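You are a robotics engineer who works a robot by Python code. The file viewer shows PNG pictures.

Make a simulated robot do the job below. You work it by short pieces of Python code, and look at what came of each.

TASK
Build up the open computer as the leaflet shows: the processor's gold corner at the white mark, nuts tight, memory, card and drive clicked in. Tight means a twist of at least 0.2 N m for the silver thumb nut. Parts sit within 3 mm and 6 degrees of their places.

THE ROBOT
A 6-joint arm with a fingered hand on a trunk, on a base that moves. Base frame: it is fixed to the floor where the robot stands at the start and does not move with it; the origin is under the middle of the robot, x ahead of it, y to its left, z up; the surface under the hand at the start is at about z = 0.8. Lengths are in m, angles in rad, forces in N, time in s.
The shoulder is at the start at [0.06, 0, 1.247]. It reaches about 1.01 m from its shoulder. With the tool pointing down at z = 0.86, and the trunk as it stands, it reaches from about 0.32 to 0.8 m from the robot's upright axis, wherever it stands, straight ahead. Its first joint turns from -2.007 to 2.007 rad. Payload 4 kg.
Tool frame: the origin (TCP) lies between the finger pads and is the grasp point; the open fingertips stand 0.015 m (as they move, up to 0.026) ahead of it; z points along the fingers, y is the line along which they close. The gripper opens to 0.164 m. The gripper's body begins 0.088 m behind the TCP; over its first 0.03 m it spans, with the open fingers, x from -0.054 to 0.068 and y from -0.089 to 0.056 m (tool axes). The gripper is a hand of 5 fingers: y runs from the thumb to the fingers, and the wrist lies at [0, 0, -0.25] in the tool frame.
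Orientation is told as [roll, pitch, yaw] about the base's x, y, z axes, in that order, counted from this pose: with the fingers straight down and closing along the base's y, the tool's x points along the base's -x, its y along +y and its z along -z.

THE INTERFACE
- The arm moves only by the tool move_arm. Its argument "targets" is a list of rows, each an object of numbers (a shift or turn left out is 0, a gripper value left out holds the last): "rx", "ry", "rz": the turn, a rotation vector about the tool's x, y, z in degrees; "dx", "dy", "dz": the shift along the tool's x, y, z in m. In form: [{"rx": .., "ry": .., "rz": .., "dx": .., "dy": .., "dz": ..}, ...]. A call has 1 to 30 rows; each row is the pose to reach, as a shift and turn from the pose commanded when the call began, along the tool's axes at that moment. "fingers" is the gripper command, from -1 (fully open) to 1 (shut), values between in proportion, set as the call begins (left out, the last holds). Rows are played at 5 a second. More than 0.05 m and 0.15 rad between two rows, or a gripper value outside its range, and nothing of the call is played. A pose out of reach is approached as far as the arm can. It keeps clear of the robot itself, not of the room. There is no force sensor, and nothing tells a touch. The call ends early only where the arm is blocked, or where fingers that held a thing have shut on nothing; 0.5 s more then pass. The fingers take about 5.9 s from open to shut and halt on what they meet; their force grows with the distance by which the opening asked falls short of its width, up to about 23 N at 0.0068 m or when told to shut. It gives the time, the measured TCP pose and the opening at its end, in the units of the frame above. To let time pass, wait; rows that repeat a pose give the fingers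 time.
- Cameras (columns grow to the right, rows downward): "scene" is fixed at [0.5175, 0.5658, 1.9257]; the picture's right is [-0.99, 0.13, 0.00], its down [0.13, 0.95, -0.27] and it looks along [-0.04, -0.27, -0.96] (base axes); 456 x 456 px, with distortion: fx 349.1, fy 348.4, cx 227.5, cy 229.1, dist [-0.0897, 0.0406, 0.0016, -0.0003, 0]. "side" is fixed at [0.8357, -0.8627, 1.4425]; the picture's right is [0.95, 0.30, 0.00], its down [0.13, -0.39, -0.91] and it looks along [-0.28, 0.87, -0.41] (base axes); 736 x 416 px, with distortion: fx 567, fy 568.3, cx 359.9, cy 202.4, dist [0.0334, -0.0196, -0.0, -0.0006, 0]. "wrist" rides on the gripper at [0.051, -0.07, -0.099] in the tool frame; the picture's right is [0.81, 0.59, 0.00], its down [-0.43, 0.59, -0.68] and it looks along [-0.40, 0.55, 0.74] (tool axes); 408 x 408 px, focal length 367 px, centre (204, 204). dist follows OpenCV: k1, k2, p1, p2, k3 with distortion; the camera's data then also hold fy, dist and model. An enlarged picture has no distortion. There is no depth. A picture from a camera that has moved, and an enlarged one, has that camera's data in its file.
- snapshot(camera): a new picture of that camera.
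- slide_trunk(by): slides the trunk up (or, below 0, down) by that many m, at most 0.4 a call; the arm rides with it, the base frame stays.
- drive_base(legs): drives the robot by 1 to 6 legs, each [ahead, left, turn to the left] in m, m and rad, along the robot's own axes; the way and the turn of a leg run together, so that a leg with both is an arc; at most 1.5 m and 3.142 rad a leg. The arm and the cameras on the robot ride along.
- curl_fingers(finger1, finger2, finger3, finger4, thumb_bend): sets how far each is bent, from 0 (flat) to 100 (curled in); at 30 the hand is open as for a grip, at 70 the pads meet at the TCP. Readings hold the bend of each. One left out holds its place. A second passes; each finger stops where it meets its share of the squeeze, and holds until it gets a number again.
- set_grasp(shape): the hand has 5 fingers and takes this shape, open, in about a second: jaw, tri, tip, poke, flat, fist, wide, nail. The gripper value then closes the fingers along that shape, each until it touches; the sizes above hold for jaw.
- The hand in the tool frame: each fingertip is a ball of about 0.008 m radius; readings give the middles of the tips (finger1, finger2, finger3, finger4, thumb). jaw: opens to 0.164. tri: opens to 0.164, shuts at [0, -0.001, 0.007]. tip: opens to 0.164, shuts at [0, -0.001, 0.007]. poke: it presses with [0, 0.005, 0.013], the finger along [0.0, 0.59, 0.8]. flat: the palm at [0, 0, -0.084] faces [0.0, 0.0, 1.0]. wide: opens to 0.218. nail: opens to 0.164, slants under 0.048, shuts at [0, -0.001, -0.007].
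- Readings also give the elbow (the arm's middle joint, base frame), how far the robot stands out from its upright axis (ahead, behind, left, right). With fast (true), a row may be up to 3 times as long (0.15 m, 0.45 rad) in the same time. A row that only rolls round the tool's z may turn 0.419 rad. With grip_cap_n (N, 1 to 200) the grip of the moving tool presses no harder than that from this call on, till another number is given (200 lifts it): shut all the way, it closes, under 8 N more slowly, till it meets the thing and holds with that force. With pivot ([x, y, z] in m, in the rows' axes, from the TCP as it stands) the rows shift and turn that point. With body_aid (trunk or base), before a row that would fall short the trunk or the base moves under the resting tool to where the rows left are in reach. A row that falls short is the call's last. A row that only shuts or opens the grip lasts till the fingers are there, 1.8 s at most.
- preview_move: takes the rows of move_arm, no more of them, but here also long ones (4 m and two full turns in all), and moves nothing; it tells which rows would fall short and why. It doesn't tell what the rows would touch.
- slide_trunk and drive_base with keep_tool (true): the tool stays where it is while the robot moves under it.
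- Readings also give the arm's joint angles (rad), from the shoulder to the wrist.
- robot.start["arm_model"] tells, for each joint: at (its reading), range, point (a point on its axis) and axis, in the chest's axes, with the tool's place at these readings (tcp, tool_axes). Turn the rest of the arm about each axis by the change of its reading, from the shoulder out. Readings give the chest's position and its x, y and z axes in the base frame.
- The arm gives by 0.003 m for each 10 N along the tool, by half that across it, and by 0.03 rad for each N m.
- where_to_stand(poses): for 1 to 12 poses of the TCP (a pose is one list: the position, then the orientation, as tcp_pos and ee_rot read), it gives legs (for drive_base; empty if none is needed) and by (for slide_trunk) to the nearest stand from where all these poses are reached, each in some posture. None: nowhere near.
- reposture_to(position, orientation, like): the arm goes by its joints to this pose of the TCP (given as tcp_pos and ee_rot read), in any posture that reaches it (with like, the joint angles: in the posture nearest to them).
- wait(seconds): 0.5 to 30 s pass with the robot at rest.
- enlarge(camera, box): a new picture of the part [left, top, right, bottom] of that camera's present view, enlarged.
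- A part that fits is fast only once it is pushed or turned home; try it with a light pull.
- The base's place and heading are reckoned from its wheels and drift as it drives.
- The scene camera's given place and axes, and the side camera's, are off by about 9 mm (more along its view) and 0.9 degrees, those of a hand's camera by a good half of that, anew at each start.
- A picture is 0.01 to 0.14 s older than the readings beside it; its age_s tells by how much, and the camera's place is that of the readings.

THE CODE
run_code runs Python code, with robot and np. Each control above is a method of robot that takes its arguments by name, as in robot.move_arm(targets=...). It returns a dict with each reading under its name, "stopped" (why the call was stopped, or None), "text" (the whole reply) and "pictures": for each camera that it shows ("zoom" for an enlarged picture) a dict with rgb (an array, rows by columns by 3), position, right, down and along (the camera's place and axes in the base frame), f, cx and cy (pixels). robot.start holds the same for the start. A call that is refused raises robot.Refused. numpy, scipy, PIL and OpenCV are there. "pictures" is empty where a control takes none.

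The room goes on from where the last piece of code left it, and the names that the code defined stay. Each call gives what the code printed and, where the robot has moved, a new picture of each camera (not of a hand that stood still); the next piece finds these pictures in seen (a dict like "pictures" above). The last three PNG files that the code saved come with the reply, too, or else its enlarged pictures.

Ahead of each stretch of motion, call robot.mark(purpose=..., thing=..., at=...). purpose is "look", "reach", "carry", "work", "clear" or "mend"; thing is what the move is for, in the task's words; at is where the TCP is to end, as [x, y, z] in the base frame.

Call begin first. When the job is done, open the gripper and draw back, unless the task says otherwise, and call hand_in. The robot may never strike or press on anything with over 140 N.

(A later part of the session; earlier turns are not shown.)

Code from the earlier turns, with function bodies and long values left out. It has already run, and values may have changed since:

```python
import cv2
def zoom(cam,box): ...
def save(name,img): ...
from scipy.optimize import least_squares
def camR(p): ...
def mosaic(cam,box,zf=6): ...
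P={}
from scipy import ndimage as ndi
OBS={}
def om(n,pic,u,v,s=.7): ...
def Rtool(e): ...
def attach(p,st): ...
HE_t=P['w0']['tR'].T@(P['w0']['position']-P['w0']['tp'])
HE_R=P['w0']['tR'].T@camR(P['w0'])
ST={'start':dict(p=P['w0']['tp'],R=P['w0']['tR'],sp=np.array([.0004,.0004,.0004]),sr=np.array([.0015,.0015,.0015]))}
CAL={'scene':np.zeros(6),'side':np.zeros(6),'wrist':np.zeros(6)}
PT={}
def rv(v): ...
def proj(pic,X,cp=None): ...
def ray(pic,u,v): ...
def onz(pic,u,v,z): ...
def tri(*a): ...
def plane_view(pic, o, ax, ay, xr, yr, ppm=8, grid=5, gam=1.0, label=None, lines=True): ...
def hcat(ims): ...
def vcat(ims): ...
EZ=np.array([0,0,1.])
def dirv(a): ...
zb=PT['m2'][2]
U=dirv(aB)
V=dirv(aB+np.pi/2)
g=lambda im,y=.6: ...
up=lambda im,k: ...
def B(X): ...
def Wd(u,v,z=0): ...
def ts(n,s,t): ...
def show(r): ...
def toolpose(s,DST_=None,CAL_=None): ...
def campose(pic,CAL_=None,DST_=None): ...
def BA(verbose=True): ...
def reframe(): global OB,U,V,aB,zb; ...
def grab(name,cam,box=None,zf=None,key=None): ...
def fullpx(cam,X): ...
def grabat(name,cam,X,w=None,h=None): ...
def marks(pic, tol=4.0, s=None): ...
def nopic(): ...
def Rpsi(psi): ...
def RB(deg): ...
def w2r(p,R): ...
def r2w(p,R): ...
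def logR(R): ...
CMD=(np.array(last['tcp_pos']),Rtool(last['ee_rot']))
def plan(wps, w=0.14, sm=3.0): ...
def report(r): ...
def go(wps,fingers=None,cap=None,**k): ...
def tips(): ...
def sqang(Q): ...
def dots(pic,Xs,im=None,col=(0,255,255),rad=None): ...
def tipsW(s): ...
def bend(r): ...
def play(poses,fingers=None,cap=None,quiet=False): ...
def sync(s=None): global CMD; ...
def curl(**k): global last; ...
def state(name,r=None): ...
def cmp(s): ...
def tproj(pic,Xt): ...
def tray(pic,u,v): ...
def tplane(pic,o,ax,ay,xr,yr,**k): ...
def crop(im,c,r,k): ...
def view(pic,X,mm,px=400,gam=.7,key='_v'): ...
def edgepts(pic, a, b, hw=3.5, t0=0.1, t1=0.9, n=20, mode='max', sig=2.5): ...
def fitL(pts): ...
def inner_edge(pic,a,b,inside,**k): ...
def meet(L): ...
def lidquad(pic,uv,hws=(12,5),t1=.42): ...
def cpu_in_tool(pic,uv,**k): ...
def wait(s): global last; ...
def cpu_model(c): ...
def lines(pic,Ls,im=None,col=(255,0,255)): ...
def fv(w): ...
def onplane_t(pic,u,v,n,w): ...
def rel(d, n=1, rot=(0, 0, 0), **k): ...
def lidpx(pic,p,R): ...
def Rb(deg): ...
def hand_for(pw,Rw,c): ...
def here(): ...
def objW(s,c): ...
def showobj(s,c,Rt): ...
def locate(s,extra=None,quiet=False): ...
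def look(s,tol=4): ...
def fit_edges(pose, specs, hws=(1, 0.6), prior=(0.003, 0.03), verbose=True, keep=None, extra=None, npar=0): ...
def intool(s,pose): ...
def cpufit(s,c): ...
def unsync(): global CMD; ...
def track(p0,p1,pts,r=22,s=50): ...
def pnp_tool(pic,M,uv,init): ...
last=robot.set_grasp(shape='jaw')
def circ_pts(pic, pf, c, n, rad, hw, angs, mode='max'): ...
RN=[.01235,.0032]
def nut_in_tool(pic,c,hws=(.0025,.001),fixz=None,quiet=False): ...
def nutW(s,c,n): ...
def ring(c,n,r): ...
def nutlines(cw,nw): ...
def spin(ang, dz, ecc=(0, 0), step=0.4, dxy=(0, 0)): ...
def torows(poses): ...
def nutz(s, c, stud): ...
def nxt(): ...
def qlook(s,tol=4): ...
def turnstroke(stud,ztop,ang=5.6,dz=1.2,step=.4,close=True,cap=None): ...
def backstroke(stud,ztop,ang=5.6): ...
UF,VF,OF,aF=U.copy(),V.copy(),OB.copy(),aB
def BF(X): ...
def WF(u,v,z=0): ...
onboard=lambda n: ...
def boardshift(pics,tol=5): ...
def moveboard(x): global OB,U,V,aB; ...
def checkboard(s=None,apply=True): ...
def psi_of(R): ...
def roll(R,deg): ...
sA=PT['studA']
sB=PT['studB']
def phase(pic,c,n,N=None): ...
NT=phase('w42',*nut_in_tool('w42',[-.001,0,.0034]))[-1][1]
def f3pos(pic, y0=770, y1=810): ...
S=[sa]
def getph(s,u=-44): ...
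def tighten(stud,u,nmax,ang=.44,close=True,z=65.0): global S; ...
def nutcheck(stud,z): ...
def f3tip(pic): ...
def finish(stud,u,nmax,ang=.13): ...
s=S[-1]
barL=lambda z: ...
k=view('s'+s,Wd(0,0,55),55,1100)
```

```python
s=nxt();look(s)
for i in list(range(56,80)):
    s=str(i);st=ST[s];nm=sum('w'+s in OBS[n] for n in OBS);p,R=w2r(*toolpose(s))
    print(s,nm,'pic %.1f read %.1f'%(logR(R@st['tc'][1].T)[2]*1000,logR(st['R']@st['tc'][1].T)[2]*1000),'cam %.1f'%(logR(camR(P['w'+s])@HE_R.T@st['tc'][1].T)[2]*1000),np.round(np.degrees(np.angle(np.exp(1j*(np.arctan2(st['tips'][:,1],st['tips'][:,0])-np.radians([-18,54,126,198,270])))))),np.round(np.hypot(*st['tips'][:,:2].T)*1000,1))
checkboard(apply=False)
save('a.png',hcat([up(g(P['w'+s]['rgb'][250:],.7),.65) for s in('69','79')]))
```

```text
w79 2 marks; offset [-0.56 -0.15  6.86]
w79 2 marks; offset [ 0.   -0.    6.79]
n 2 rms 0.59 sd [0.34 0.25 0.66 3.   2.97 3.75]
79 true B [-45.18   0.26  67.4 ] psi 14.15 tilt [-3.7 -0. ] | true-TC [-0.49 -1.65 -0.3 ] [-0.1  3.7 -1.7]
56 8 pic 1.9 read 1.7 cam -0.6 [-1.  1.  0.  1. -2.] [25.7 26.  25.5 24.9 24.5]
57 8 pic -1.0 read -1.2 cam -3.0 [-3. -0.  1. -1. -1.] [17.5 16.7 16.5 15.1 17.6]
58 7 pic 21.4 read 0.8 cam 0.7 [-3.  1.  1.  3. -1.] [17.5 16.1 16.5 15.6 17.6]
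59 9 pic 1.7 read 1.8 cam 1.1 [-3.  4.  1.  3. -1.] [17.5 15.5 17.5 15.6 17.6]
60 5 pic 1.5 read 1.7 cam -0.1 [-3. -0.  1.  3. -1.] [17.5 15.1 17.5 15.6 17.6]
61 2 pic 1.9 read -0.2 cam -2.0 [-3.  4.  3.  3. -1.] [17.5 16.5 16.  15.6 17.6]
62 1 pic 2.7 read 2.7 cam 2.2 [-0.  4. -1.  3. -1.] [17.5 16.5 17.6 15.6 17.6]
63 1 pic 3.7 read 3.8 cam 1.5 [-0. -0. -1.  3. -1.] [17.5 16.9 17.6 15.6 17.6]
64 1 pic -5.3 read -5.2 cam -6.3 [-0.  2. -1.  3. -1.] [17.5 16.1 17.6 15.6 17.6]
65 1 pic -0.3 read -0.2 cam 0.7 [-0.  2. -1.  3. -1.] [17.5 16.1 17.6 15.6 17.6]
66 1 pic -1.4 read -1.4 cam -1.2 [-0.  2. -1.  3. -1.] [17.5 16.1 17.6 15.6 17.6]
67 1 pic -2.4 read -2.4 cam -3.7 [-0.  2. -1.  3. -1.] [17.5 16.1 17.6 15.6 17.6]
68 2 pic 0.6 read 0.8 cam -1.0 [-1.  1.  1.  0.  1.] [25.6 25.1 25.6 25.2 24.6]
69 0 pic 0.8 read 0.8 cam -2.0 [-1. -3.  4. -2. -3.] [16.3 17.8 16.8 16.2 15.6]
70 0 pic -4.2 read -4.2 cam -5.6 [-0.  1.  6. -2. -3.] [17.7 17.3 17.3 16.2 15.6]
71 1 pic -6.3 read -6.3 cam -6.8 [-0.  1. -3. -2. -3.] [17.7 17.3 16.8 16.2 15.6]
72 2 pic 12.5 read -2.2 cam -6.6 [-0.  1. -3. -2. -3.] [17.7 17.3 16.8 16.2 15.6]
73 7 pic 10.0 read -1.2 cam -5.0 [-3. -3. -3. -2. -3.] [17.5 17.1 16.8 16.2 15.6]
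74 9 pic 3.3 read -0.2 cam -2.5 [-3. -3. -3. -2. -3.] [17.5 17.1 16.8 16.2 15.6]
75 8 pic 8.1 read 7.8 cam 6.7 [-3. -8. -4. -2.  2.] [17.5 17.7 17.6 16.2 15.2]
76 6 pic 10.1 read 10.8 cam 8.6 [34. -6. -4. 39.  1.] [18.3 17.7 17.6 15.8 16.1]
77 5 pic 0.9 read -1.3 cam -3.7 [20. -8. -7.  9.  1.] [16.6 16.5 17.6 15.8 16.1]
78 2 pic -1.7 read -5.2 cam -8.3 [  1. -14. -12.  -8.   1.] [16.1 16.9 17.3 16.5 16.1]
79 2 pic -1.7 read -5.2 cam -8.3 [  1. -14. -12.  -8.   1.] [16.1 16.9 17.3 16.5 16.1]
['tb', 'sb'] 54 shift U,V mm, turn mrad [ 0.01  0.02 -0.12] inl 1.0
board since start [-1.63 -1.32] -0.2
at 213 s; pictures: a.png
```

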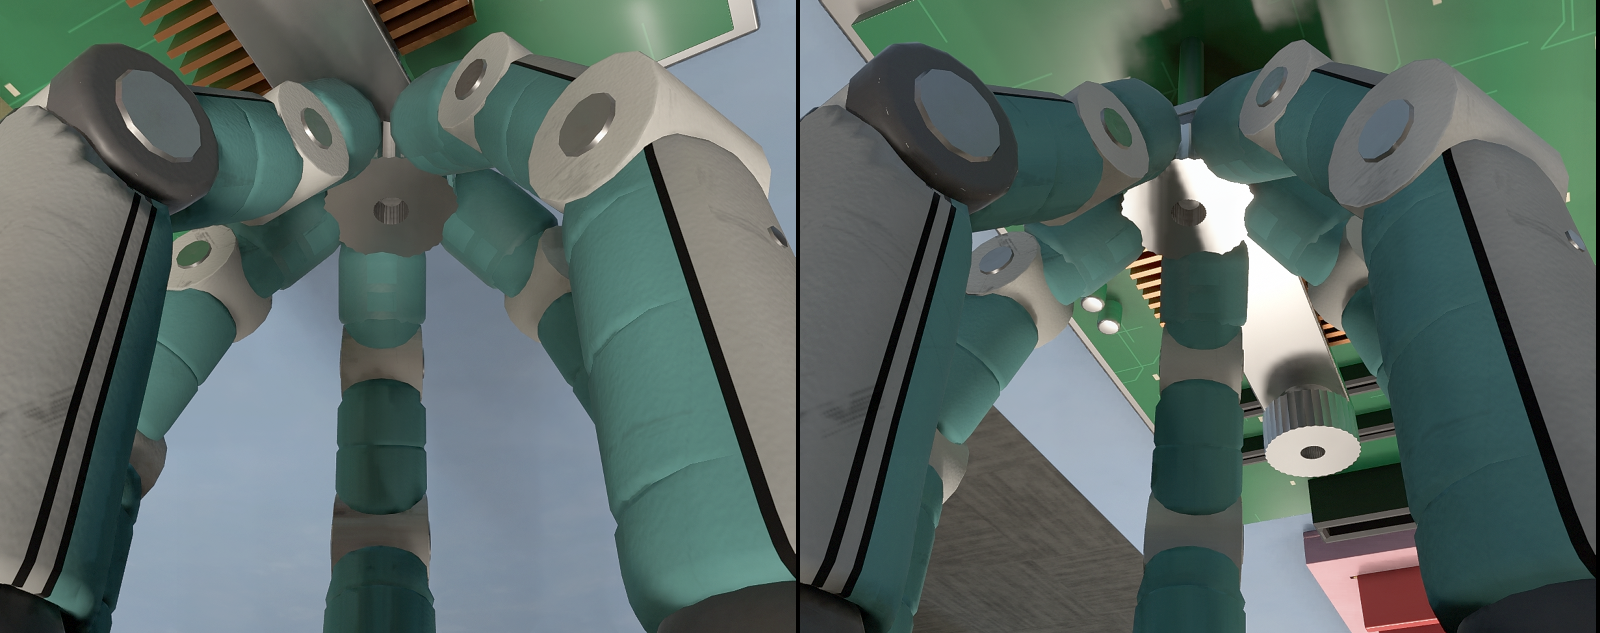

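```python
def bgshift(s0,s1):
    # change of the hand's pose between two wrist pictures, from the board's traces
    A=P['w'+s0]['rgb'];Bq=P['w'+s1]['rgb'];a=A.astype(float)
    m=((a[...,1]>a[...,0]*1.3)&(a[...,1]>a[...,2]*1.35)).astype(np.uint8);m=cv2.erode(cv2.morphologyEx(m,cv2.MORPH_CLOSE,np.ones((25,25))),np.ones((31,31)))
    f=lambda x:np.clip(128+4*(cv2.GaussianBlur(x[...,1].astype(np.float32),(0,0),1.2)-cv2.GaussianBlur(x[...,1].astype(np.float32),(0,0),8)),0,255).astype(np.uint8)
    ga,gb=f(A),f(Bq);p0=cv2.goodFeaturesToTrack(ga,150,.02,14,mask=m,blockSize=9)
    p1,ok,_=cv2.calcOpticalFlowPyrLK(ga,gb,p0,None,winSize=(25,25),maxLevel=3);pb,ok2,_=cv2.calcOpticalFlowPyrLK(gb,ga,p1,None,winSize=(25,25),maxLevel=3)
    k=(ok.ravel()>0)&(np.linalg.norm(pb-p0,axis=2).ravel()<.3);p0=p0[k,0]+.5;p1=p1[k,0]+.5
    X=np.array([onz('w'+s0,u,v,zb) for u,v in p0]);tp,tR=toolpose(s0);c=CAL['wrist']
    def res(x): R=rv(x[3:])@tR;return np.r_[((proj('w'+s1,X,(tp+x[:3]+R@(HE_t+c[:3]),R@HE_R@rv(c[3:])))-p1)/.2).ravel(),x/.01]
    s=least_squares(res,np.zeros(6),x_scale=.001,loss='soft_l1');Bm=np.stack([U,V,EZ])
    print(s0,'->',s1,len(X),'pts; shift',np.round(Bm@s.x[:3]*1000,2),'turn mrad',np.round(Bm@s.x[3:]*1000,2),'inl',(np.abs(s.fun)<2).mean().round(2));return s.x
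wait(2);s=nutcheck(sA,64.5);bgshift('79',s);print(f3tip('w'+s))
save('a.png',hcat([g(P['w'+k]['rgb'][280:900,330:860],.7) for k in('75','76',s)]))
```

```text
t 215.2 stop None | B [-44.5   0.4  67.4] psi 14.29 | meas-cmd [0.7 0.1 0. ] [ 0.8 -2.4  2.5] | w 0.0188 bend [67.0, 66.0, 66.0, 66.0, 65.0] q6 1.196 trunk 0.215
tips [[15.4, -4.6, 6.2], [10.8, 11.9, 5.9], [-9.0, 14.2, 6.2], [-15.4, -5.1, 6.2], [0.3, -16.1, 5.9]]
80 true B [-44.79   0.76  67.18] psi 14.33 tilt [-1.2  0.8] | true-TC [-0.1  -1.14 -0.52] [0.8 1.2 1.5]
  on axis [-44.03  -0.09  64.27]
  in tool [-0.8  0.3  2.5] knurl phase (-3.77, 0.05)
79 -> 80 38 pts; shift [0.33 0.72 0.04] turn mrad [-2.61 -0.92  0.72] inl 0.98
607.0
at 215 s; pictures: scene, wrist, side, a.png
```

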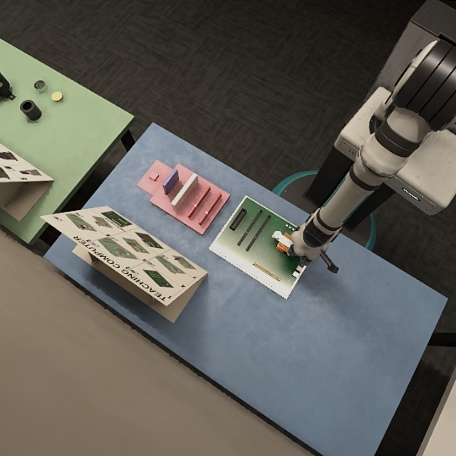

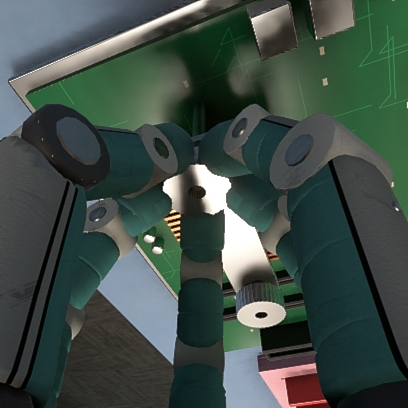

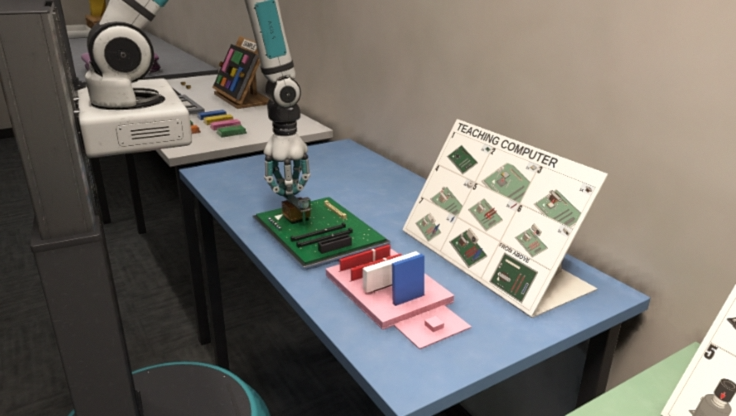

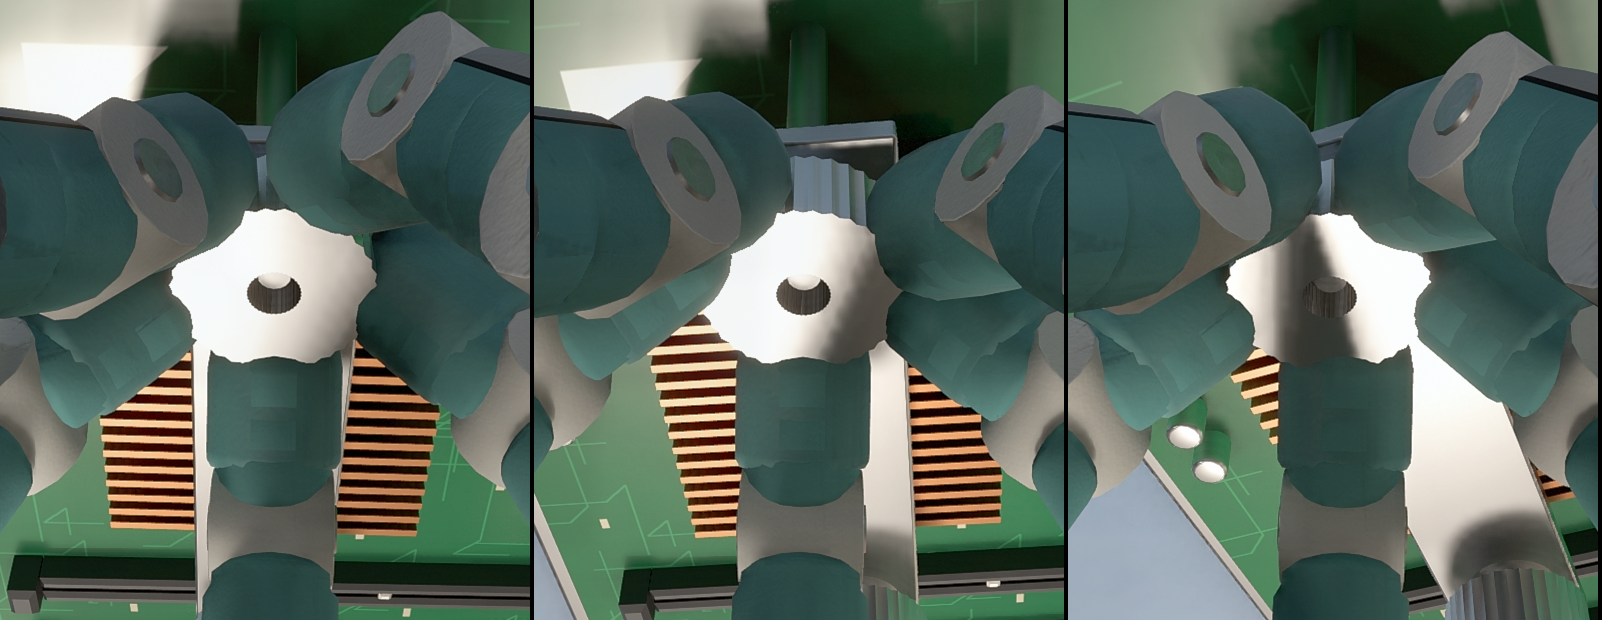

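```python
play(spin(.15,0,step=.14),quiet=True);s1=nutcheck(sA,64.5);tips();s1=nutcheck(sA,64.5)
curl(finger1=61.5,finger2=61.5,finger3=61.5,finger4=61.5,thumb_bend=61.5)
s2=nutcheck(sA,64.5);bgshift(s1,s2)
save('a.png',hcat([up(g(P['w'+k]['rgb'],.7),.5) for k in(s1,s2)]))
```

```text
81 true B [-44.35   0.91  67.5 ] psi 6.25 tilt [3.9 0.8] | true-TC [ 0.34 -0.99 -0.2 ] [ 0.8 -3.9 10.4]
  on axis [-43.97   0.04  64.5 ]
  in tool [-0.7  0.1  2.7] knurl phase (-2.16, 0.044)
tips [[15.4, -4.6, 6.2], [10.8, 11.9, 5.9], [-10.8, 13.2, 6.2], [-15.4, -5.1, 6.2], [0.3, -16.1, 5.9]]
82 true B [-44.36   0.9   67.49] psi 6.25 tilt [4.  0.8] | true-TC [ 0.33 -0.99 -0.21] [ 0.9 -4.  10.5]
  on axis [-43.97   0.03  64.5 ]
  in tool [-0.9  0.2  2.9] knurl phase (-2.17, 0.049)
t 217.4 stop None | B [-43.1   1.3  67.9] psi 5.64 | meas-cmd [1.3 0.4 0.4] [ -1.2  -1.1 -10.7] | w 0.0161 bend [61.0, 61.0, 61.0, 61.0, 61.0] q6 1.395 trunk 0.215
tips [[26.3, -7.6, 7.6], [16.4, 20.8, 7.4], [-15.0, 21.8, 7.5], [-26.2, -8.1, 6.6], [0.1, -25.8, 6.9]]
83 true B [-43.03   1.41  68.08] psi 5.74 tilt [ 5. -1.] | true-TC [ 1.65 -0.47  0.38] [-0.9 -5.   1.5]
  on axis [-43.94   0.09  64.7 ]
  in tool [-1.1 -1.2  3.1] knurl phase (-3.12, 0.071)
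82 -> 83 32 pts; shift [1.43 0.37 0.48] turn mrad [ 0.05 -0.81 -7.75] inl 0.94
at 217 s; pictures: scene, wrist, side, a.png
```

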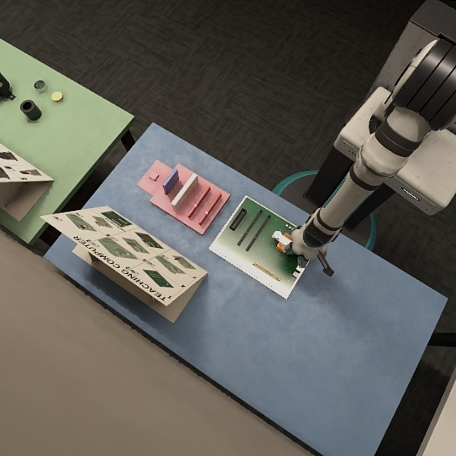

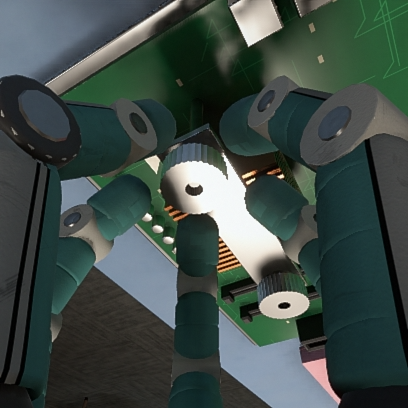

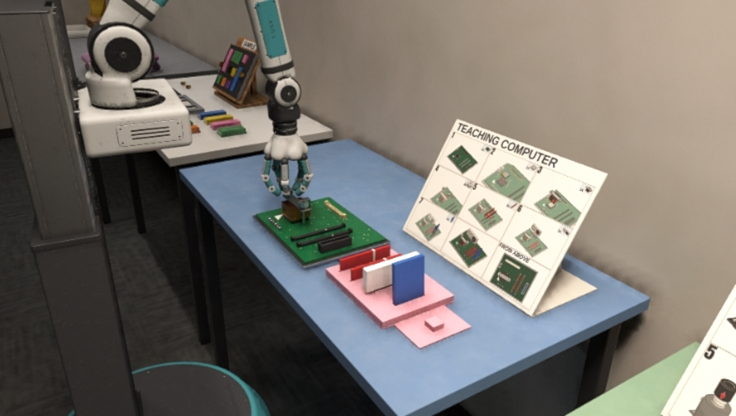

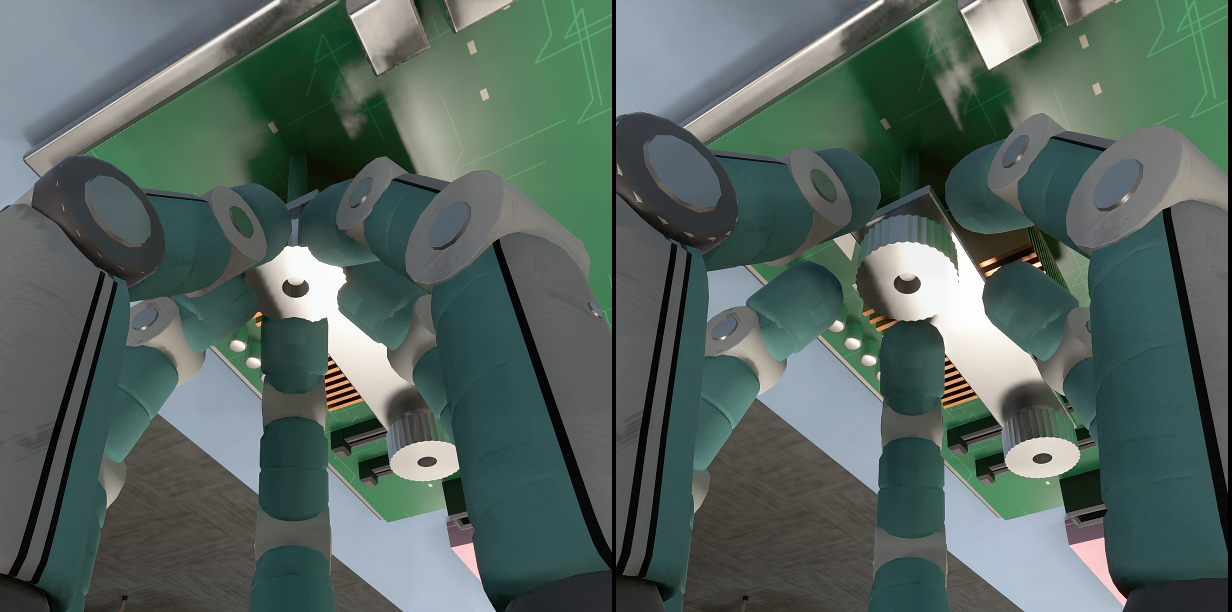

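```python
OFF=[1.4,-1.3,.5];unsync();p0,R0_=here()
pg=Wd(44,0,68.7)
robot.mark(purpose='work',thing='silver thumb nut',at=pg.tolist())
go([(p0+EZ*.026,RB(22),.012),(pg+EZ*.026,RB(88),.025),(pg,RB(105),.010)],w=.145,fingers=fv(.036));tips()
s=nutcheck(sB,65.5)
P['hz']=mosaic('wrist',[165,155,233,223],6);P['hz']['st']=s
c,n=nut_in_tool('w'+s,intool(s,(Wd(44,0,65.5),np.eye(3)))[0])
def borephase(pic,c,n):
    an=np.linspace(0,2*np.pi,720,endpoint=False);e=circ_pts(pic,lambda X:tproj(pic,X),c,n,RN[1],.0004,an,'max')
    o=tray(pic,0,0)[0];D=np.array([tray(pic,*x)[1] for x in e]);X=o+D*(((c-o)@n)/(D@n))[:,None]-c
    r=np.linalg.norm(X,axis=1);r-=r.mean();t=np.arctan2(X[:,1],X[:,0])
    return sorted([(round(abs((r*np.exp(1j*k*t)).mean())*1e3,3),k) for k in range(10,80)])[-3:]
print(borephase('hz',c,n));save('a.png',up(g(P['hz']['rgb'],.7),1.3))
```

```text
t 220.8 stop None | B [44.9  1.5 68.8] psi 105.04 | meas-cmd [0.9 1.5 0.1] [ 0.3 -1.   0.8] | w 0.0365 bend [61.0, 61.0, 61.0, 61.0, 61.0] q6 -0.609 trunk 0.215
tips [[24.9, -8.1, 6.7], [16.4, 20.8, 7.4], [-15.0, 21.8, 7.5], [-25.1, -7.6, 6.4], [0.1, -25.8, 6.9]]
84 true B [43.51  1.1  69.  ] psi 104.79 tilt [0.6 0.8] | true-TC [ 0.9  -0.21  0.8 ] [ 0.8 -0.6 -3.7]
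  on axis [43.9   0.05 65.15]
  in tool [ 0.  -1.3  3.6] knurl phase (2.98, 0.071)
w84 nut top in tool [-0.02 -1.22  3.69] lean deg [ 0.18 -0.08] r [12.29, 3.27] inl 0.96
[(np.float64(0.001), 71), (np.float64(0.001), 77), (np.float64(0.018), 36)]
at 221 s; pictures: scene, wrist, side, a.png
```

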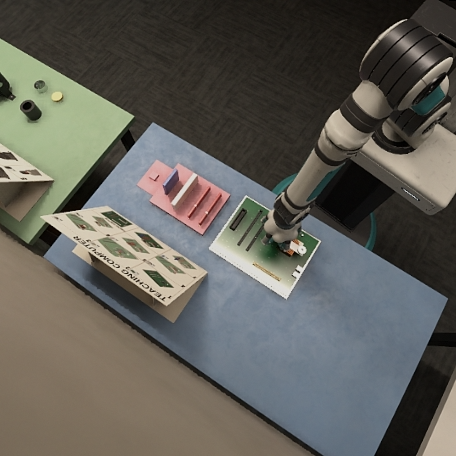

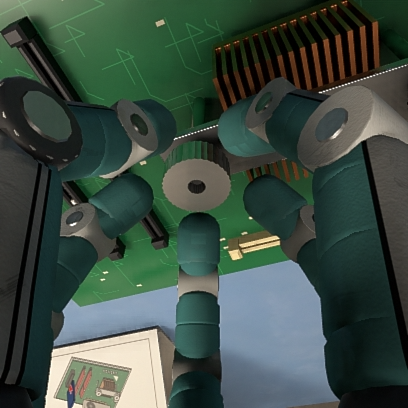

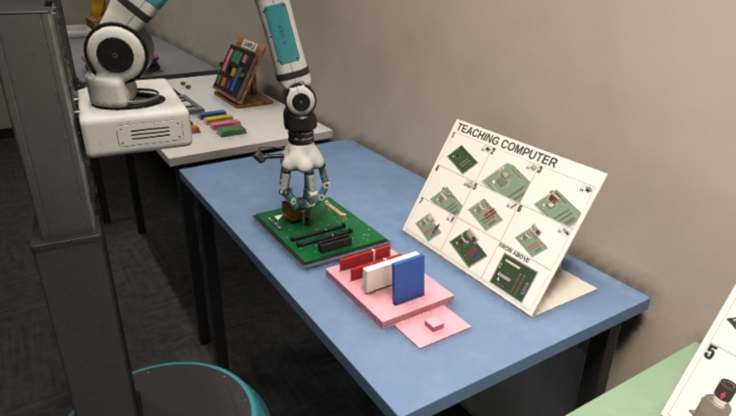

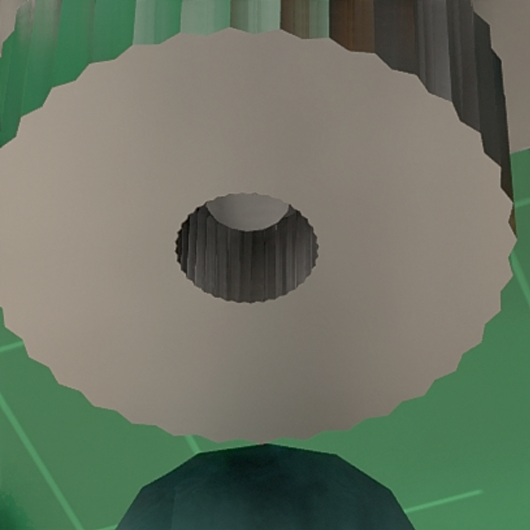

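```python
def nstep(stud,u,ang,z=65.0,dz=0):
    global PH
    if ang: play(spin(ang,dz,step=.2),quiet=True)
    zoom('wrist',[0,0,68,68]);zoom('wrist',[0,0,68,68])
    import io,contextlib
    with contextlib.redirect_stdout(io.StringIO()):
        s=nxt();look(s);c,n=nut_in_tool('w'+s,intool(s,(Wd(u,0,z),np.eye(3)))[0]);zz=nutz(s,c,stud)
    ph=phase('w'+s,c,n,NT)[0];st=ST[s];p,R=w2r(*toolpose(s));yaw=logR(R@st['tc'][1].T)[2]*1000
    tw=np.round(np.degrees(np.angle(np.exp(1j*(np.arctan2(st['tips'][:,1],st['tips'][:,0])-np.radians([-18,54,126,198,270]))))))
    d=(ph-PH+5)%10-5;PH=ph
    print(s,'psi %.1f z %.2f dphase %.1f windup %.1f (%d marks)'%(psi_of(toolpose(s)[1]),zz,d,yaw,sum('w'+s in OBS[n] for n in OBS)),'f3',f3tip('w'+s),'tw',tw,'c',np.round(c*1000,1),'w',last['grip_width']);S.append(s)
    return d,yaw,c
PH=0;S=[]
play([CMD],fingers=1);nstep(sB,44,0)
for a in [.1,.26,.44,.44,.44,.44,.44,.44,.44]:
    if last['joint angles'][6]+a>2.95: break
    d,yaw,c=nstep(sB,44,a,dz=a/6.28)
    if abs(d)>2.2 or yaw>8 or np.hypot(*c[:2])>.003: break
save('a.png',hcat([P['w'+s]['rgb'][330:900,330:860] for s in(S[0],S[-1])]))
```

```text
t 222.9 stop None | B [43.8  1.5 68.3] psi 104.93 | meas-cmd [ 0.3  0.4 -0.7] [-0.5 -0.3  2.4] | w 0.0179 bend [66.0, 66.0, 67.0, 66.0, 65.0] q6 -0.604 trunk 0.215
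85 psi 105.0 z 65.19 dphase 3.6 windup -0.2 (3 marks) f3 593.0 tw [-1. -3.  2.  1. -1.] c [ 0.4 -0.9  2.8] w 0.0179
86 psi 99.5 z 65.21 dphase 5.0 windup 4.3 (7 marks) f3 599.0 tw [-1.  2. -4.  1.  1.] c [ 0.4 -0.9  3. ] w 0.0179
at 224 s; pictures: scene, wrist, side, a.png
```

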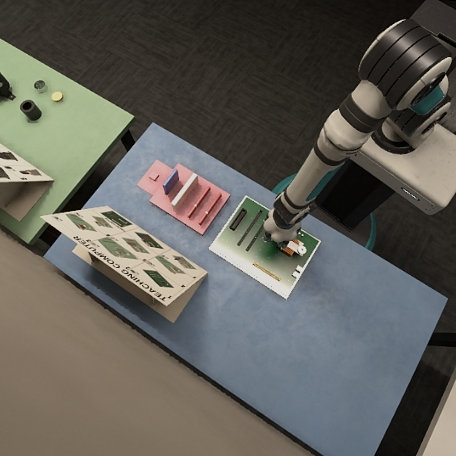

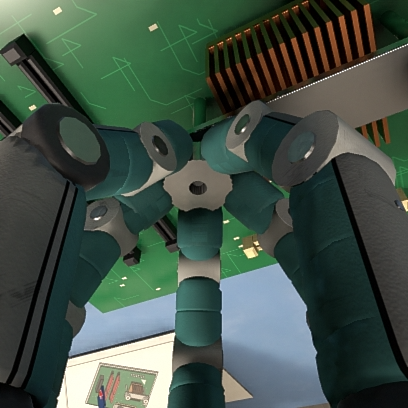

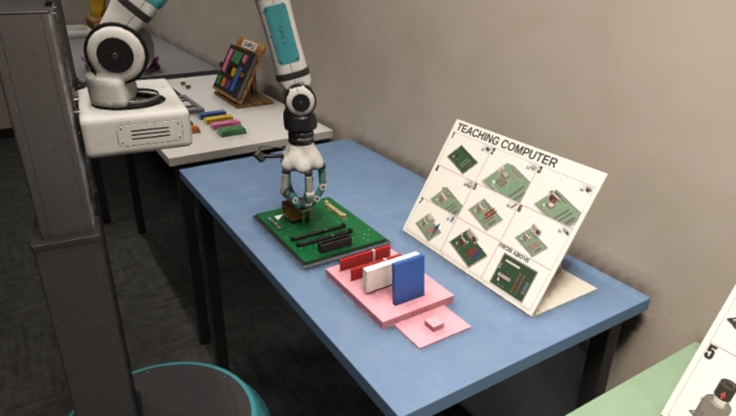

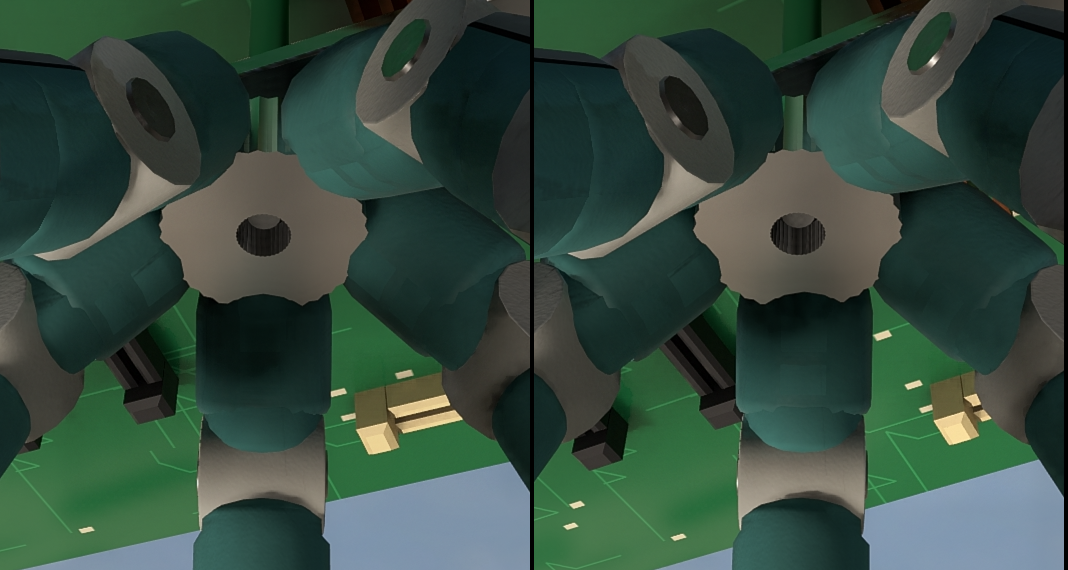

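```python
for a in [.1,.1,.1]:
    d,yaw,c=nstep(sB,44,a)
    if yaw>13 or np.hypot(*c[:2])>.003: break
save('a.png',hcat([P['w'+s]['rgb'][330:900,330:860] for s in(S[0],S[-1])]))
```

```text
87 psi 94.0 z 65.20 dphase -2.3 windup 7.7 (5 marks) f3 603.5 tw [-1.  8. -4.  1. -2.] c [ 0.7 -1.   2.9] w 0.0183
88 psi 88.7 z 65.12 dphase 0.1 windup 15.6 (6 marks) f3 602.0 tw [-1.  8. -4.  0. -2.] c [ 0.8 -1.2  2.7] w 0.0185
at 225 s; pictures: scene, wrist, side, a.png
```

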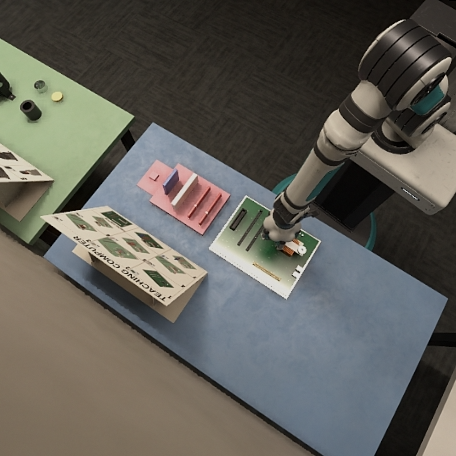

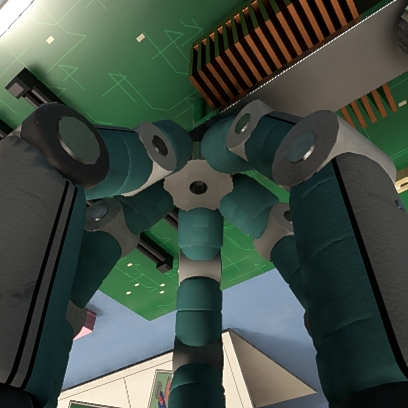

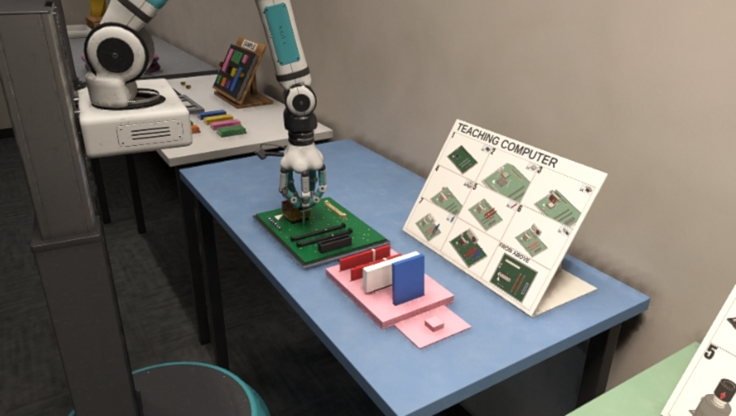

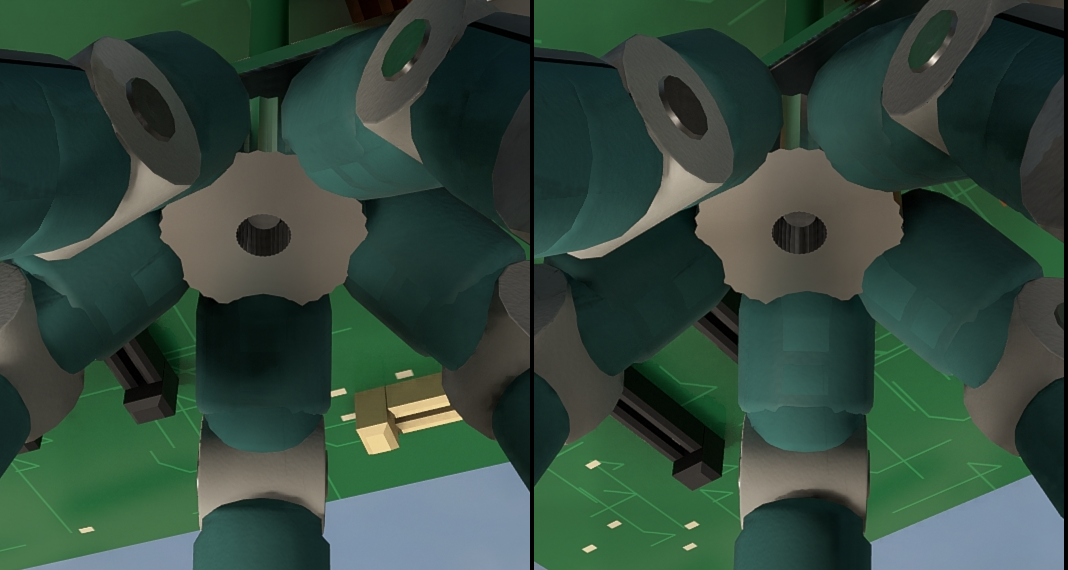

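```python
s1=S[-1]
curl(finger1=61.3,finger2=61.3,finger3=61.3,finger4=61.3,thumb_bend=61.3)
nstep(sB,44,0);bgshift(s1,S[-1])
OFF=[1.2,-.8,.5];unsync();p0,R0_=here();pg=Wd(-44,0,68.2)
robot.mark(purpose='work',thing='silver thumb nut',at=pg.tolist())
go([(p0+EZ*.026,R0_,.012),(pg+EZ*.026,RB(75),.025),(pg,RB(75),.010)],w=.145,fingers=fv(.036))
S=[];nstep(sA,-44,0,64.6)
play([CMD],fingers=1);nstep(sA,-44,0,64.6)
for a in [.1,.1,.1,.1,.1]:
    d,yaw,c=nstep(sA,-44,a,64.6)
    if yaw>13 or np.hypot(*c[:2])>.003: break
save('a.png',hcat([P['w'+s]['rgb'][330:900,330:860] for s in(S[1],S[-1])]))
```

```text
t 227.1 stop None | B [43.2  0.3 69.4] psi 87.68 | meas-cmd [-1.3 -0.7  1.2] [  0.    0.2 -17.8] | w 0.016 bend [61.0, 61.0, 61.0, 61.0, 61.0] q6 -0.309 trunk 0.215
tips [[25.4, -7.3, 6.5], [16.1, 22.4, 7.6], [-14.8, 20.3, 7.1], [-25.3, -8.0, 7.2], [-0.6, -27.0, 6.4]]
89 psi 87.9 z 65.38 dphase -1.4 windup 0.7 (7 marks) f3 596.0 tw [ 2.  0.  0. -0. -1.] c [-1.2 -0.2  3.8] w 0.016
88 -> 89 52 pts; shift [ 2.89 -2.   -5.26] turn mrad [49.59 10.61 -5.89] inl 0.15
t 229.6 stop None | B [-44.6  -0.8  68.5] psi 75.02 | meas-cmd [-0.6 -0.8  0.3] [ 0.8 -1.2  0.4] | w 0.0372 bend [61.0, 61.0, 61.0, 61.0, 61.0] q6 0.159 trunk 0.215
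90 psi 75.0 z 64.87 dphase 1.2 windup 0.1 (7 marks) f3 595.0 tw [ 2.  0.  0. -0. -1.] c [-1.3  0.5  3.8] w 0.0372
t 231.9 stop None | B [-45.9  -0.4  68. ] psi 75.02 | meas-cmd [-0.2 -0.3 -1. ] [-0.3 -0.7  0.3] | w 0.0194 bend [67.0, 66.0, 65.0, 66.0, 65.0] q6 0.159 trunk 0.215
91 psi 75.0 z 64.65 dphase 0.0 windup -0.6 (6 marks) f3 586.0 tw [-5.  2.  2.  1. -0.] c [-0.8  1.   3. ] w 0.0194
92 psi 69.6 z 64.68 dphase 4.7 windup 5.4 (7 marks) f3 601.0 tw [-10.  -4.  -2.  -4.  -0.] c [-0.2  1.3  3.3] w 0.0194
93 psi 64.0 z 64.64 dphase -4.7 windup 7.5 (8 marks) f3 612.0 tw [ -9. -11.  -9.  -6.  -0.] c [0.2 1.3 3.3] w 0.0194
94 psi 58.1 z 64.64 dphase 4.1 windup 5.7 (11 marks) f3 613.0 tw [-3. -8. -8. 32.  0.] c [-1.   2.4  3.4] w 0.0188
95 psi 53.0 z 64.60 dphase -4.6 windup 15.4 (11 marks) f3 614.5 tw [29. -8. -8. 31. -1.] c [-1.7  2.   3.4] w 0.0188
at 235 s; pictures: scene, wrist, side, a.png
```

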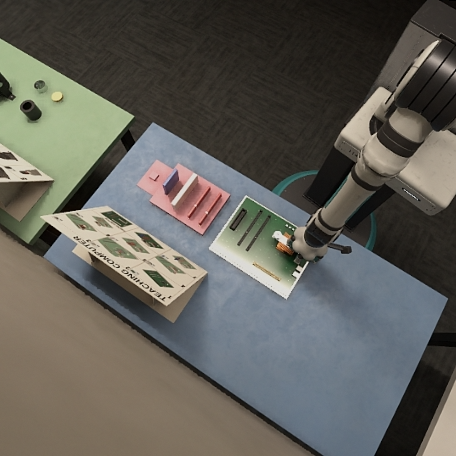

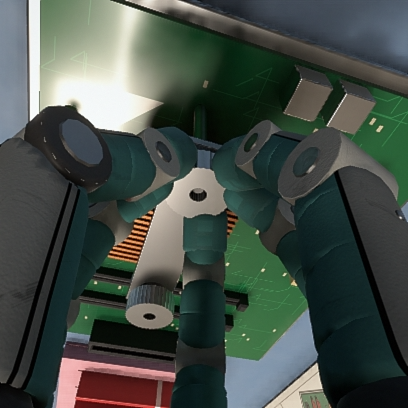

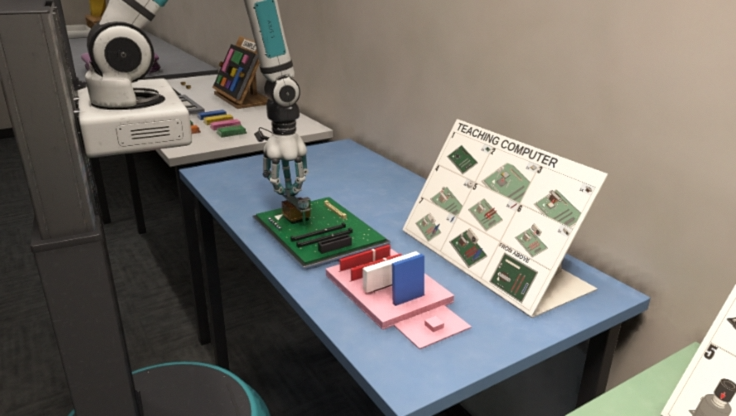

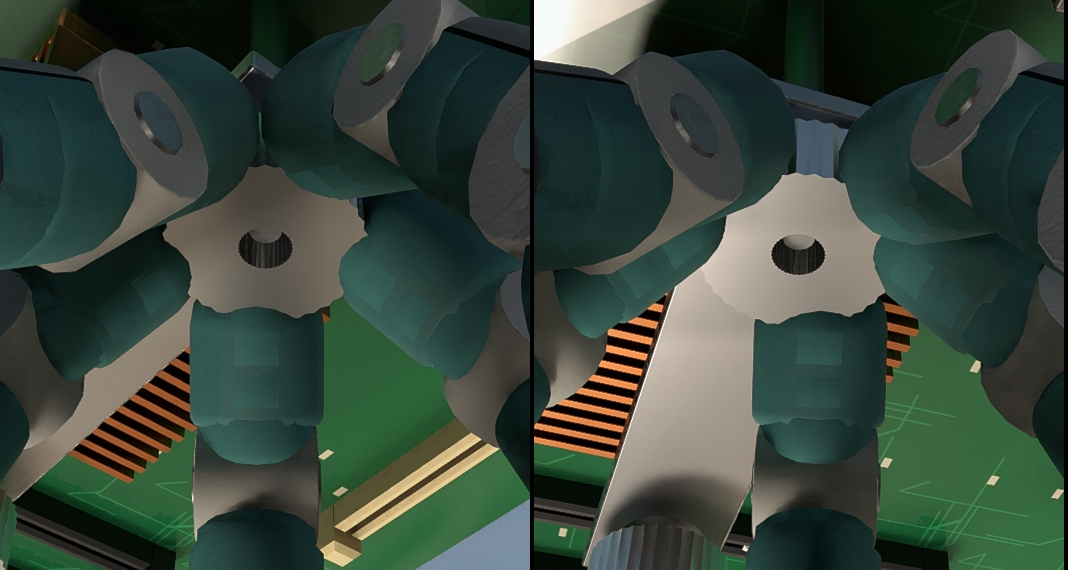

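```python
robot.mark(purpose='clear',thing='silver thumb nut',at=Wd(-44,0,100).tolist())
curl(finger1=0,finger2=61.3,finger3=61.3,finger4=0,thumb_bend=61.3)
nstep(sA,-44,0,64.6);checkboard()
d1=np.array([.951,-.309,0]);n1_=np.array([-.309,-.951,0])
for nm,pic,u,v,n_,d_ in[('f1 mid','w69',588/.65,250+125/.65,n1_,d1),('f1 dist','w69',471/.65,250+77/.65,n1_,d1),('th mid','w69',151/.65,250+115/.65,np.array([1.,0,0]),np.array([0,-1.,0])),('th dist','w69',316/.65,250+128/.65,np.array([1.,0,0]),np.array([0,-1.,0]))]:
    X=onplane_t(pic,u,v,n_,.0098);print(nm,'r %.1f z %.1f'%(X@d_*1000,X[2]*1000))
for n in('r1','r2'): print(n,BF(PT[n]))
ur=BF(PT['r1'])[0]
save('a.png',vcat([plane_view('s0',WF(ur+3.75,0,0),VF,EZ,(-45,105),(-4,36),ppm=10,grid=2,gam=.7),plane_view('w0',WF(ur,0,29.2),VF,-UF,(30,105),(-10,10),ppm=10,grid=2),
  plane_view('t0',WF(101.8,0,7.5),VF,-UF,(-66,86),(-8,8),ppm=10,grid=2,gam=.55),plane_view('w0',WF(101.8,0,7.5),VF,-UF,(-66,86),(-8,8),ppm=10,grid=2,gam=.55),plane_view('s0',WF(101.8+4.5,0,0),VF,EZ,(-66,86),(-2,18),ppm=10,grid=2,gam=.5)]))
save('b.png',hcat([up(g(P['w0']['rgb'][0:210,620:1000],.45),2.4),up(g(P['w16']['rgb'][620:800,930:1130],.8),2.8)]))
```

```text
t 237.3 stop None | B [-44.2  -0.1  68.4] psi 51.93 | meas-cmd [2.6 0.4 0.1] [ -0.1  -1.  -18. ] | w 0.0671 bend [31.0, 61.0, 61.0, 32.0, 60.0] q6 0.571 trunk 0.215
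tips [[82.0, -27.0, 7.4], [15.9, 22.3, 6.7], [-14.9, 22.2, 6.4], [-82.4, -27.5, 7.0], [0.4, -27.1, 6.4]]
96 psi 52.0 z 64.82 dphase -2.2 windup -0.8 (15 marks) f3 597.0 tw [-0.  1. -2.  0.  1.] c [ 0.3 -0.3  2.6] w 0.0671
['tb', 'sb'] 54 shift U,V mm, turn mrad [ 0.02  0.03 -0.14] inl 1.0
board since start [-1.61 -1.29] -0.21
f1 mid r 49.2 z -37.6
f1 dist r 34.3 z -7.3
th mid r 51.4 z -39.1
th dist r 29.7 z -15.1
r1 [276.7743  49.9352  29.2953]
r2 [321.9145  50.0029  29.3677]
at 237 s; pictures: scene, wrist, side, a.png, b.png
```

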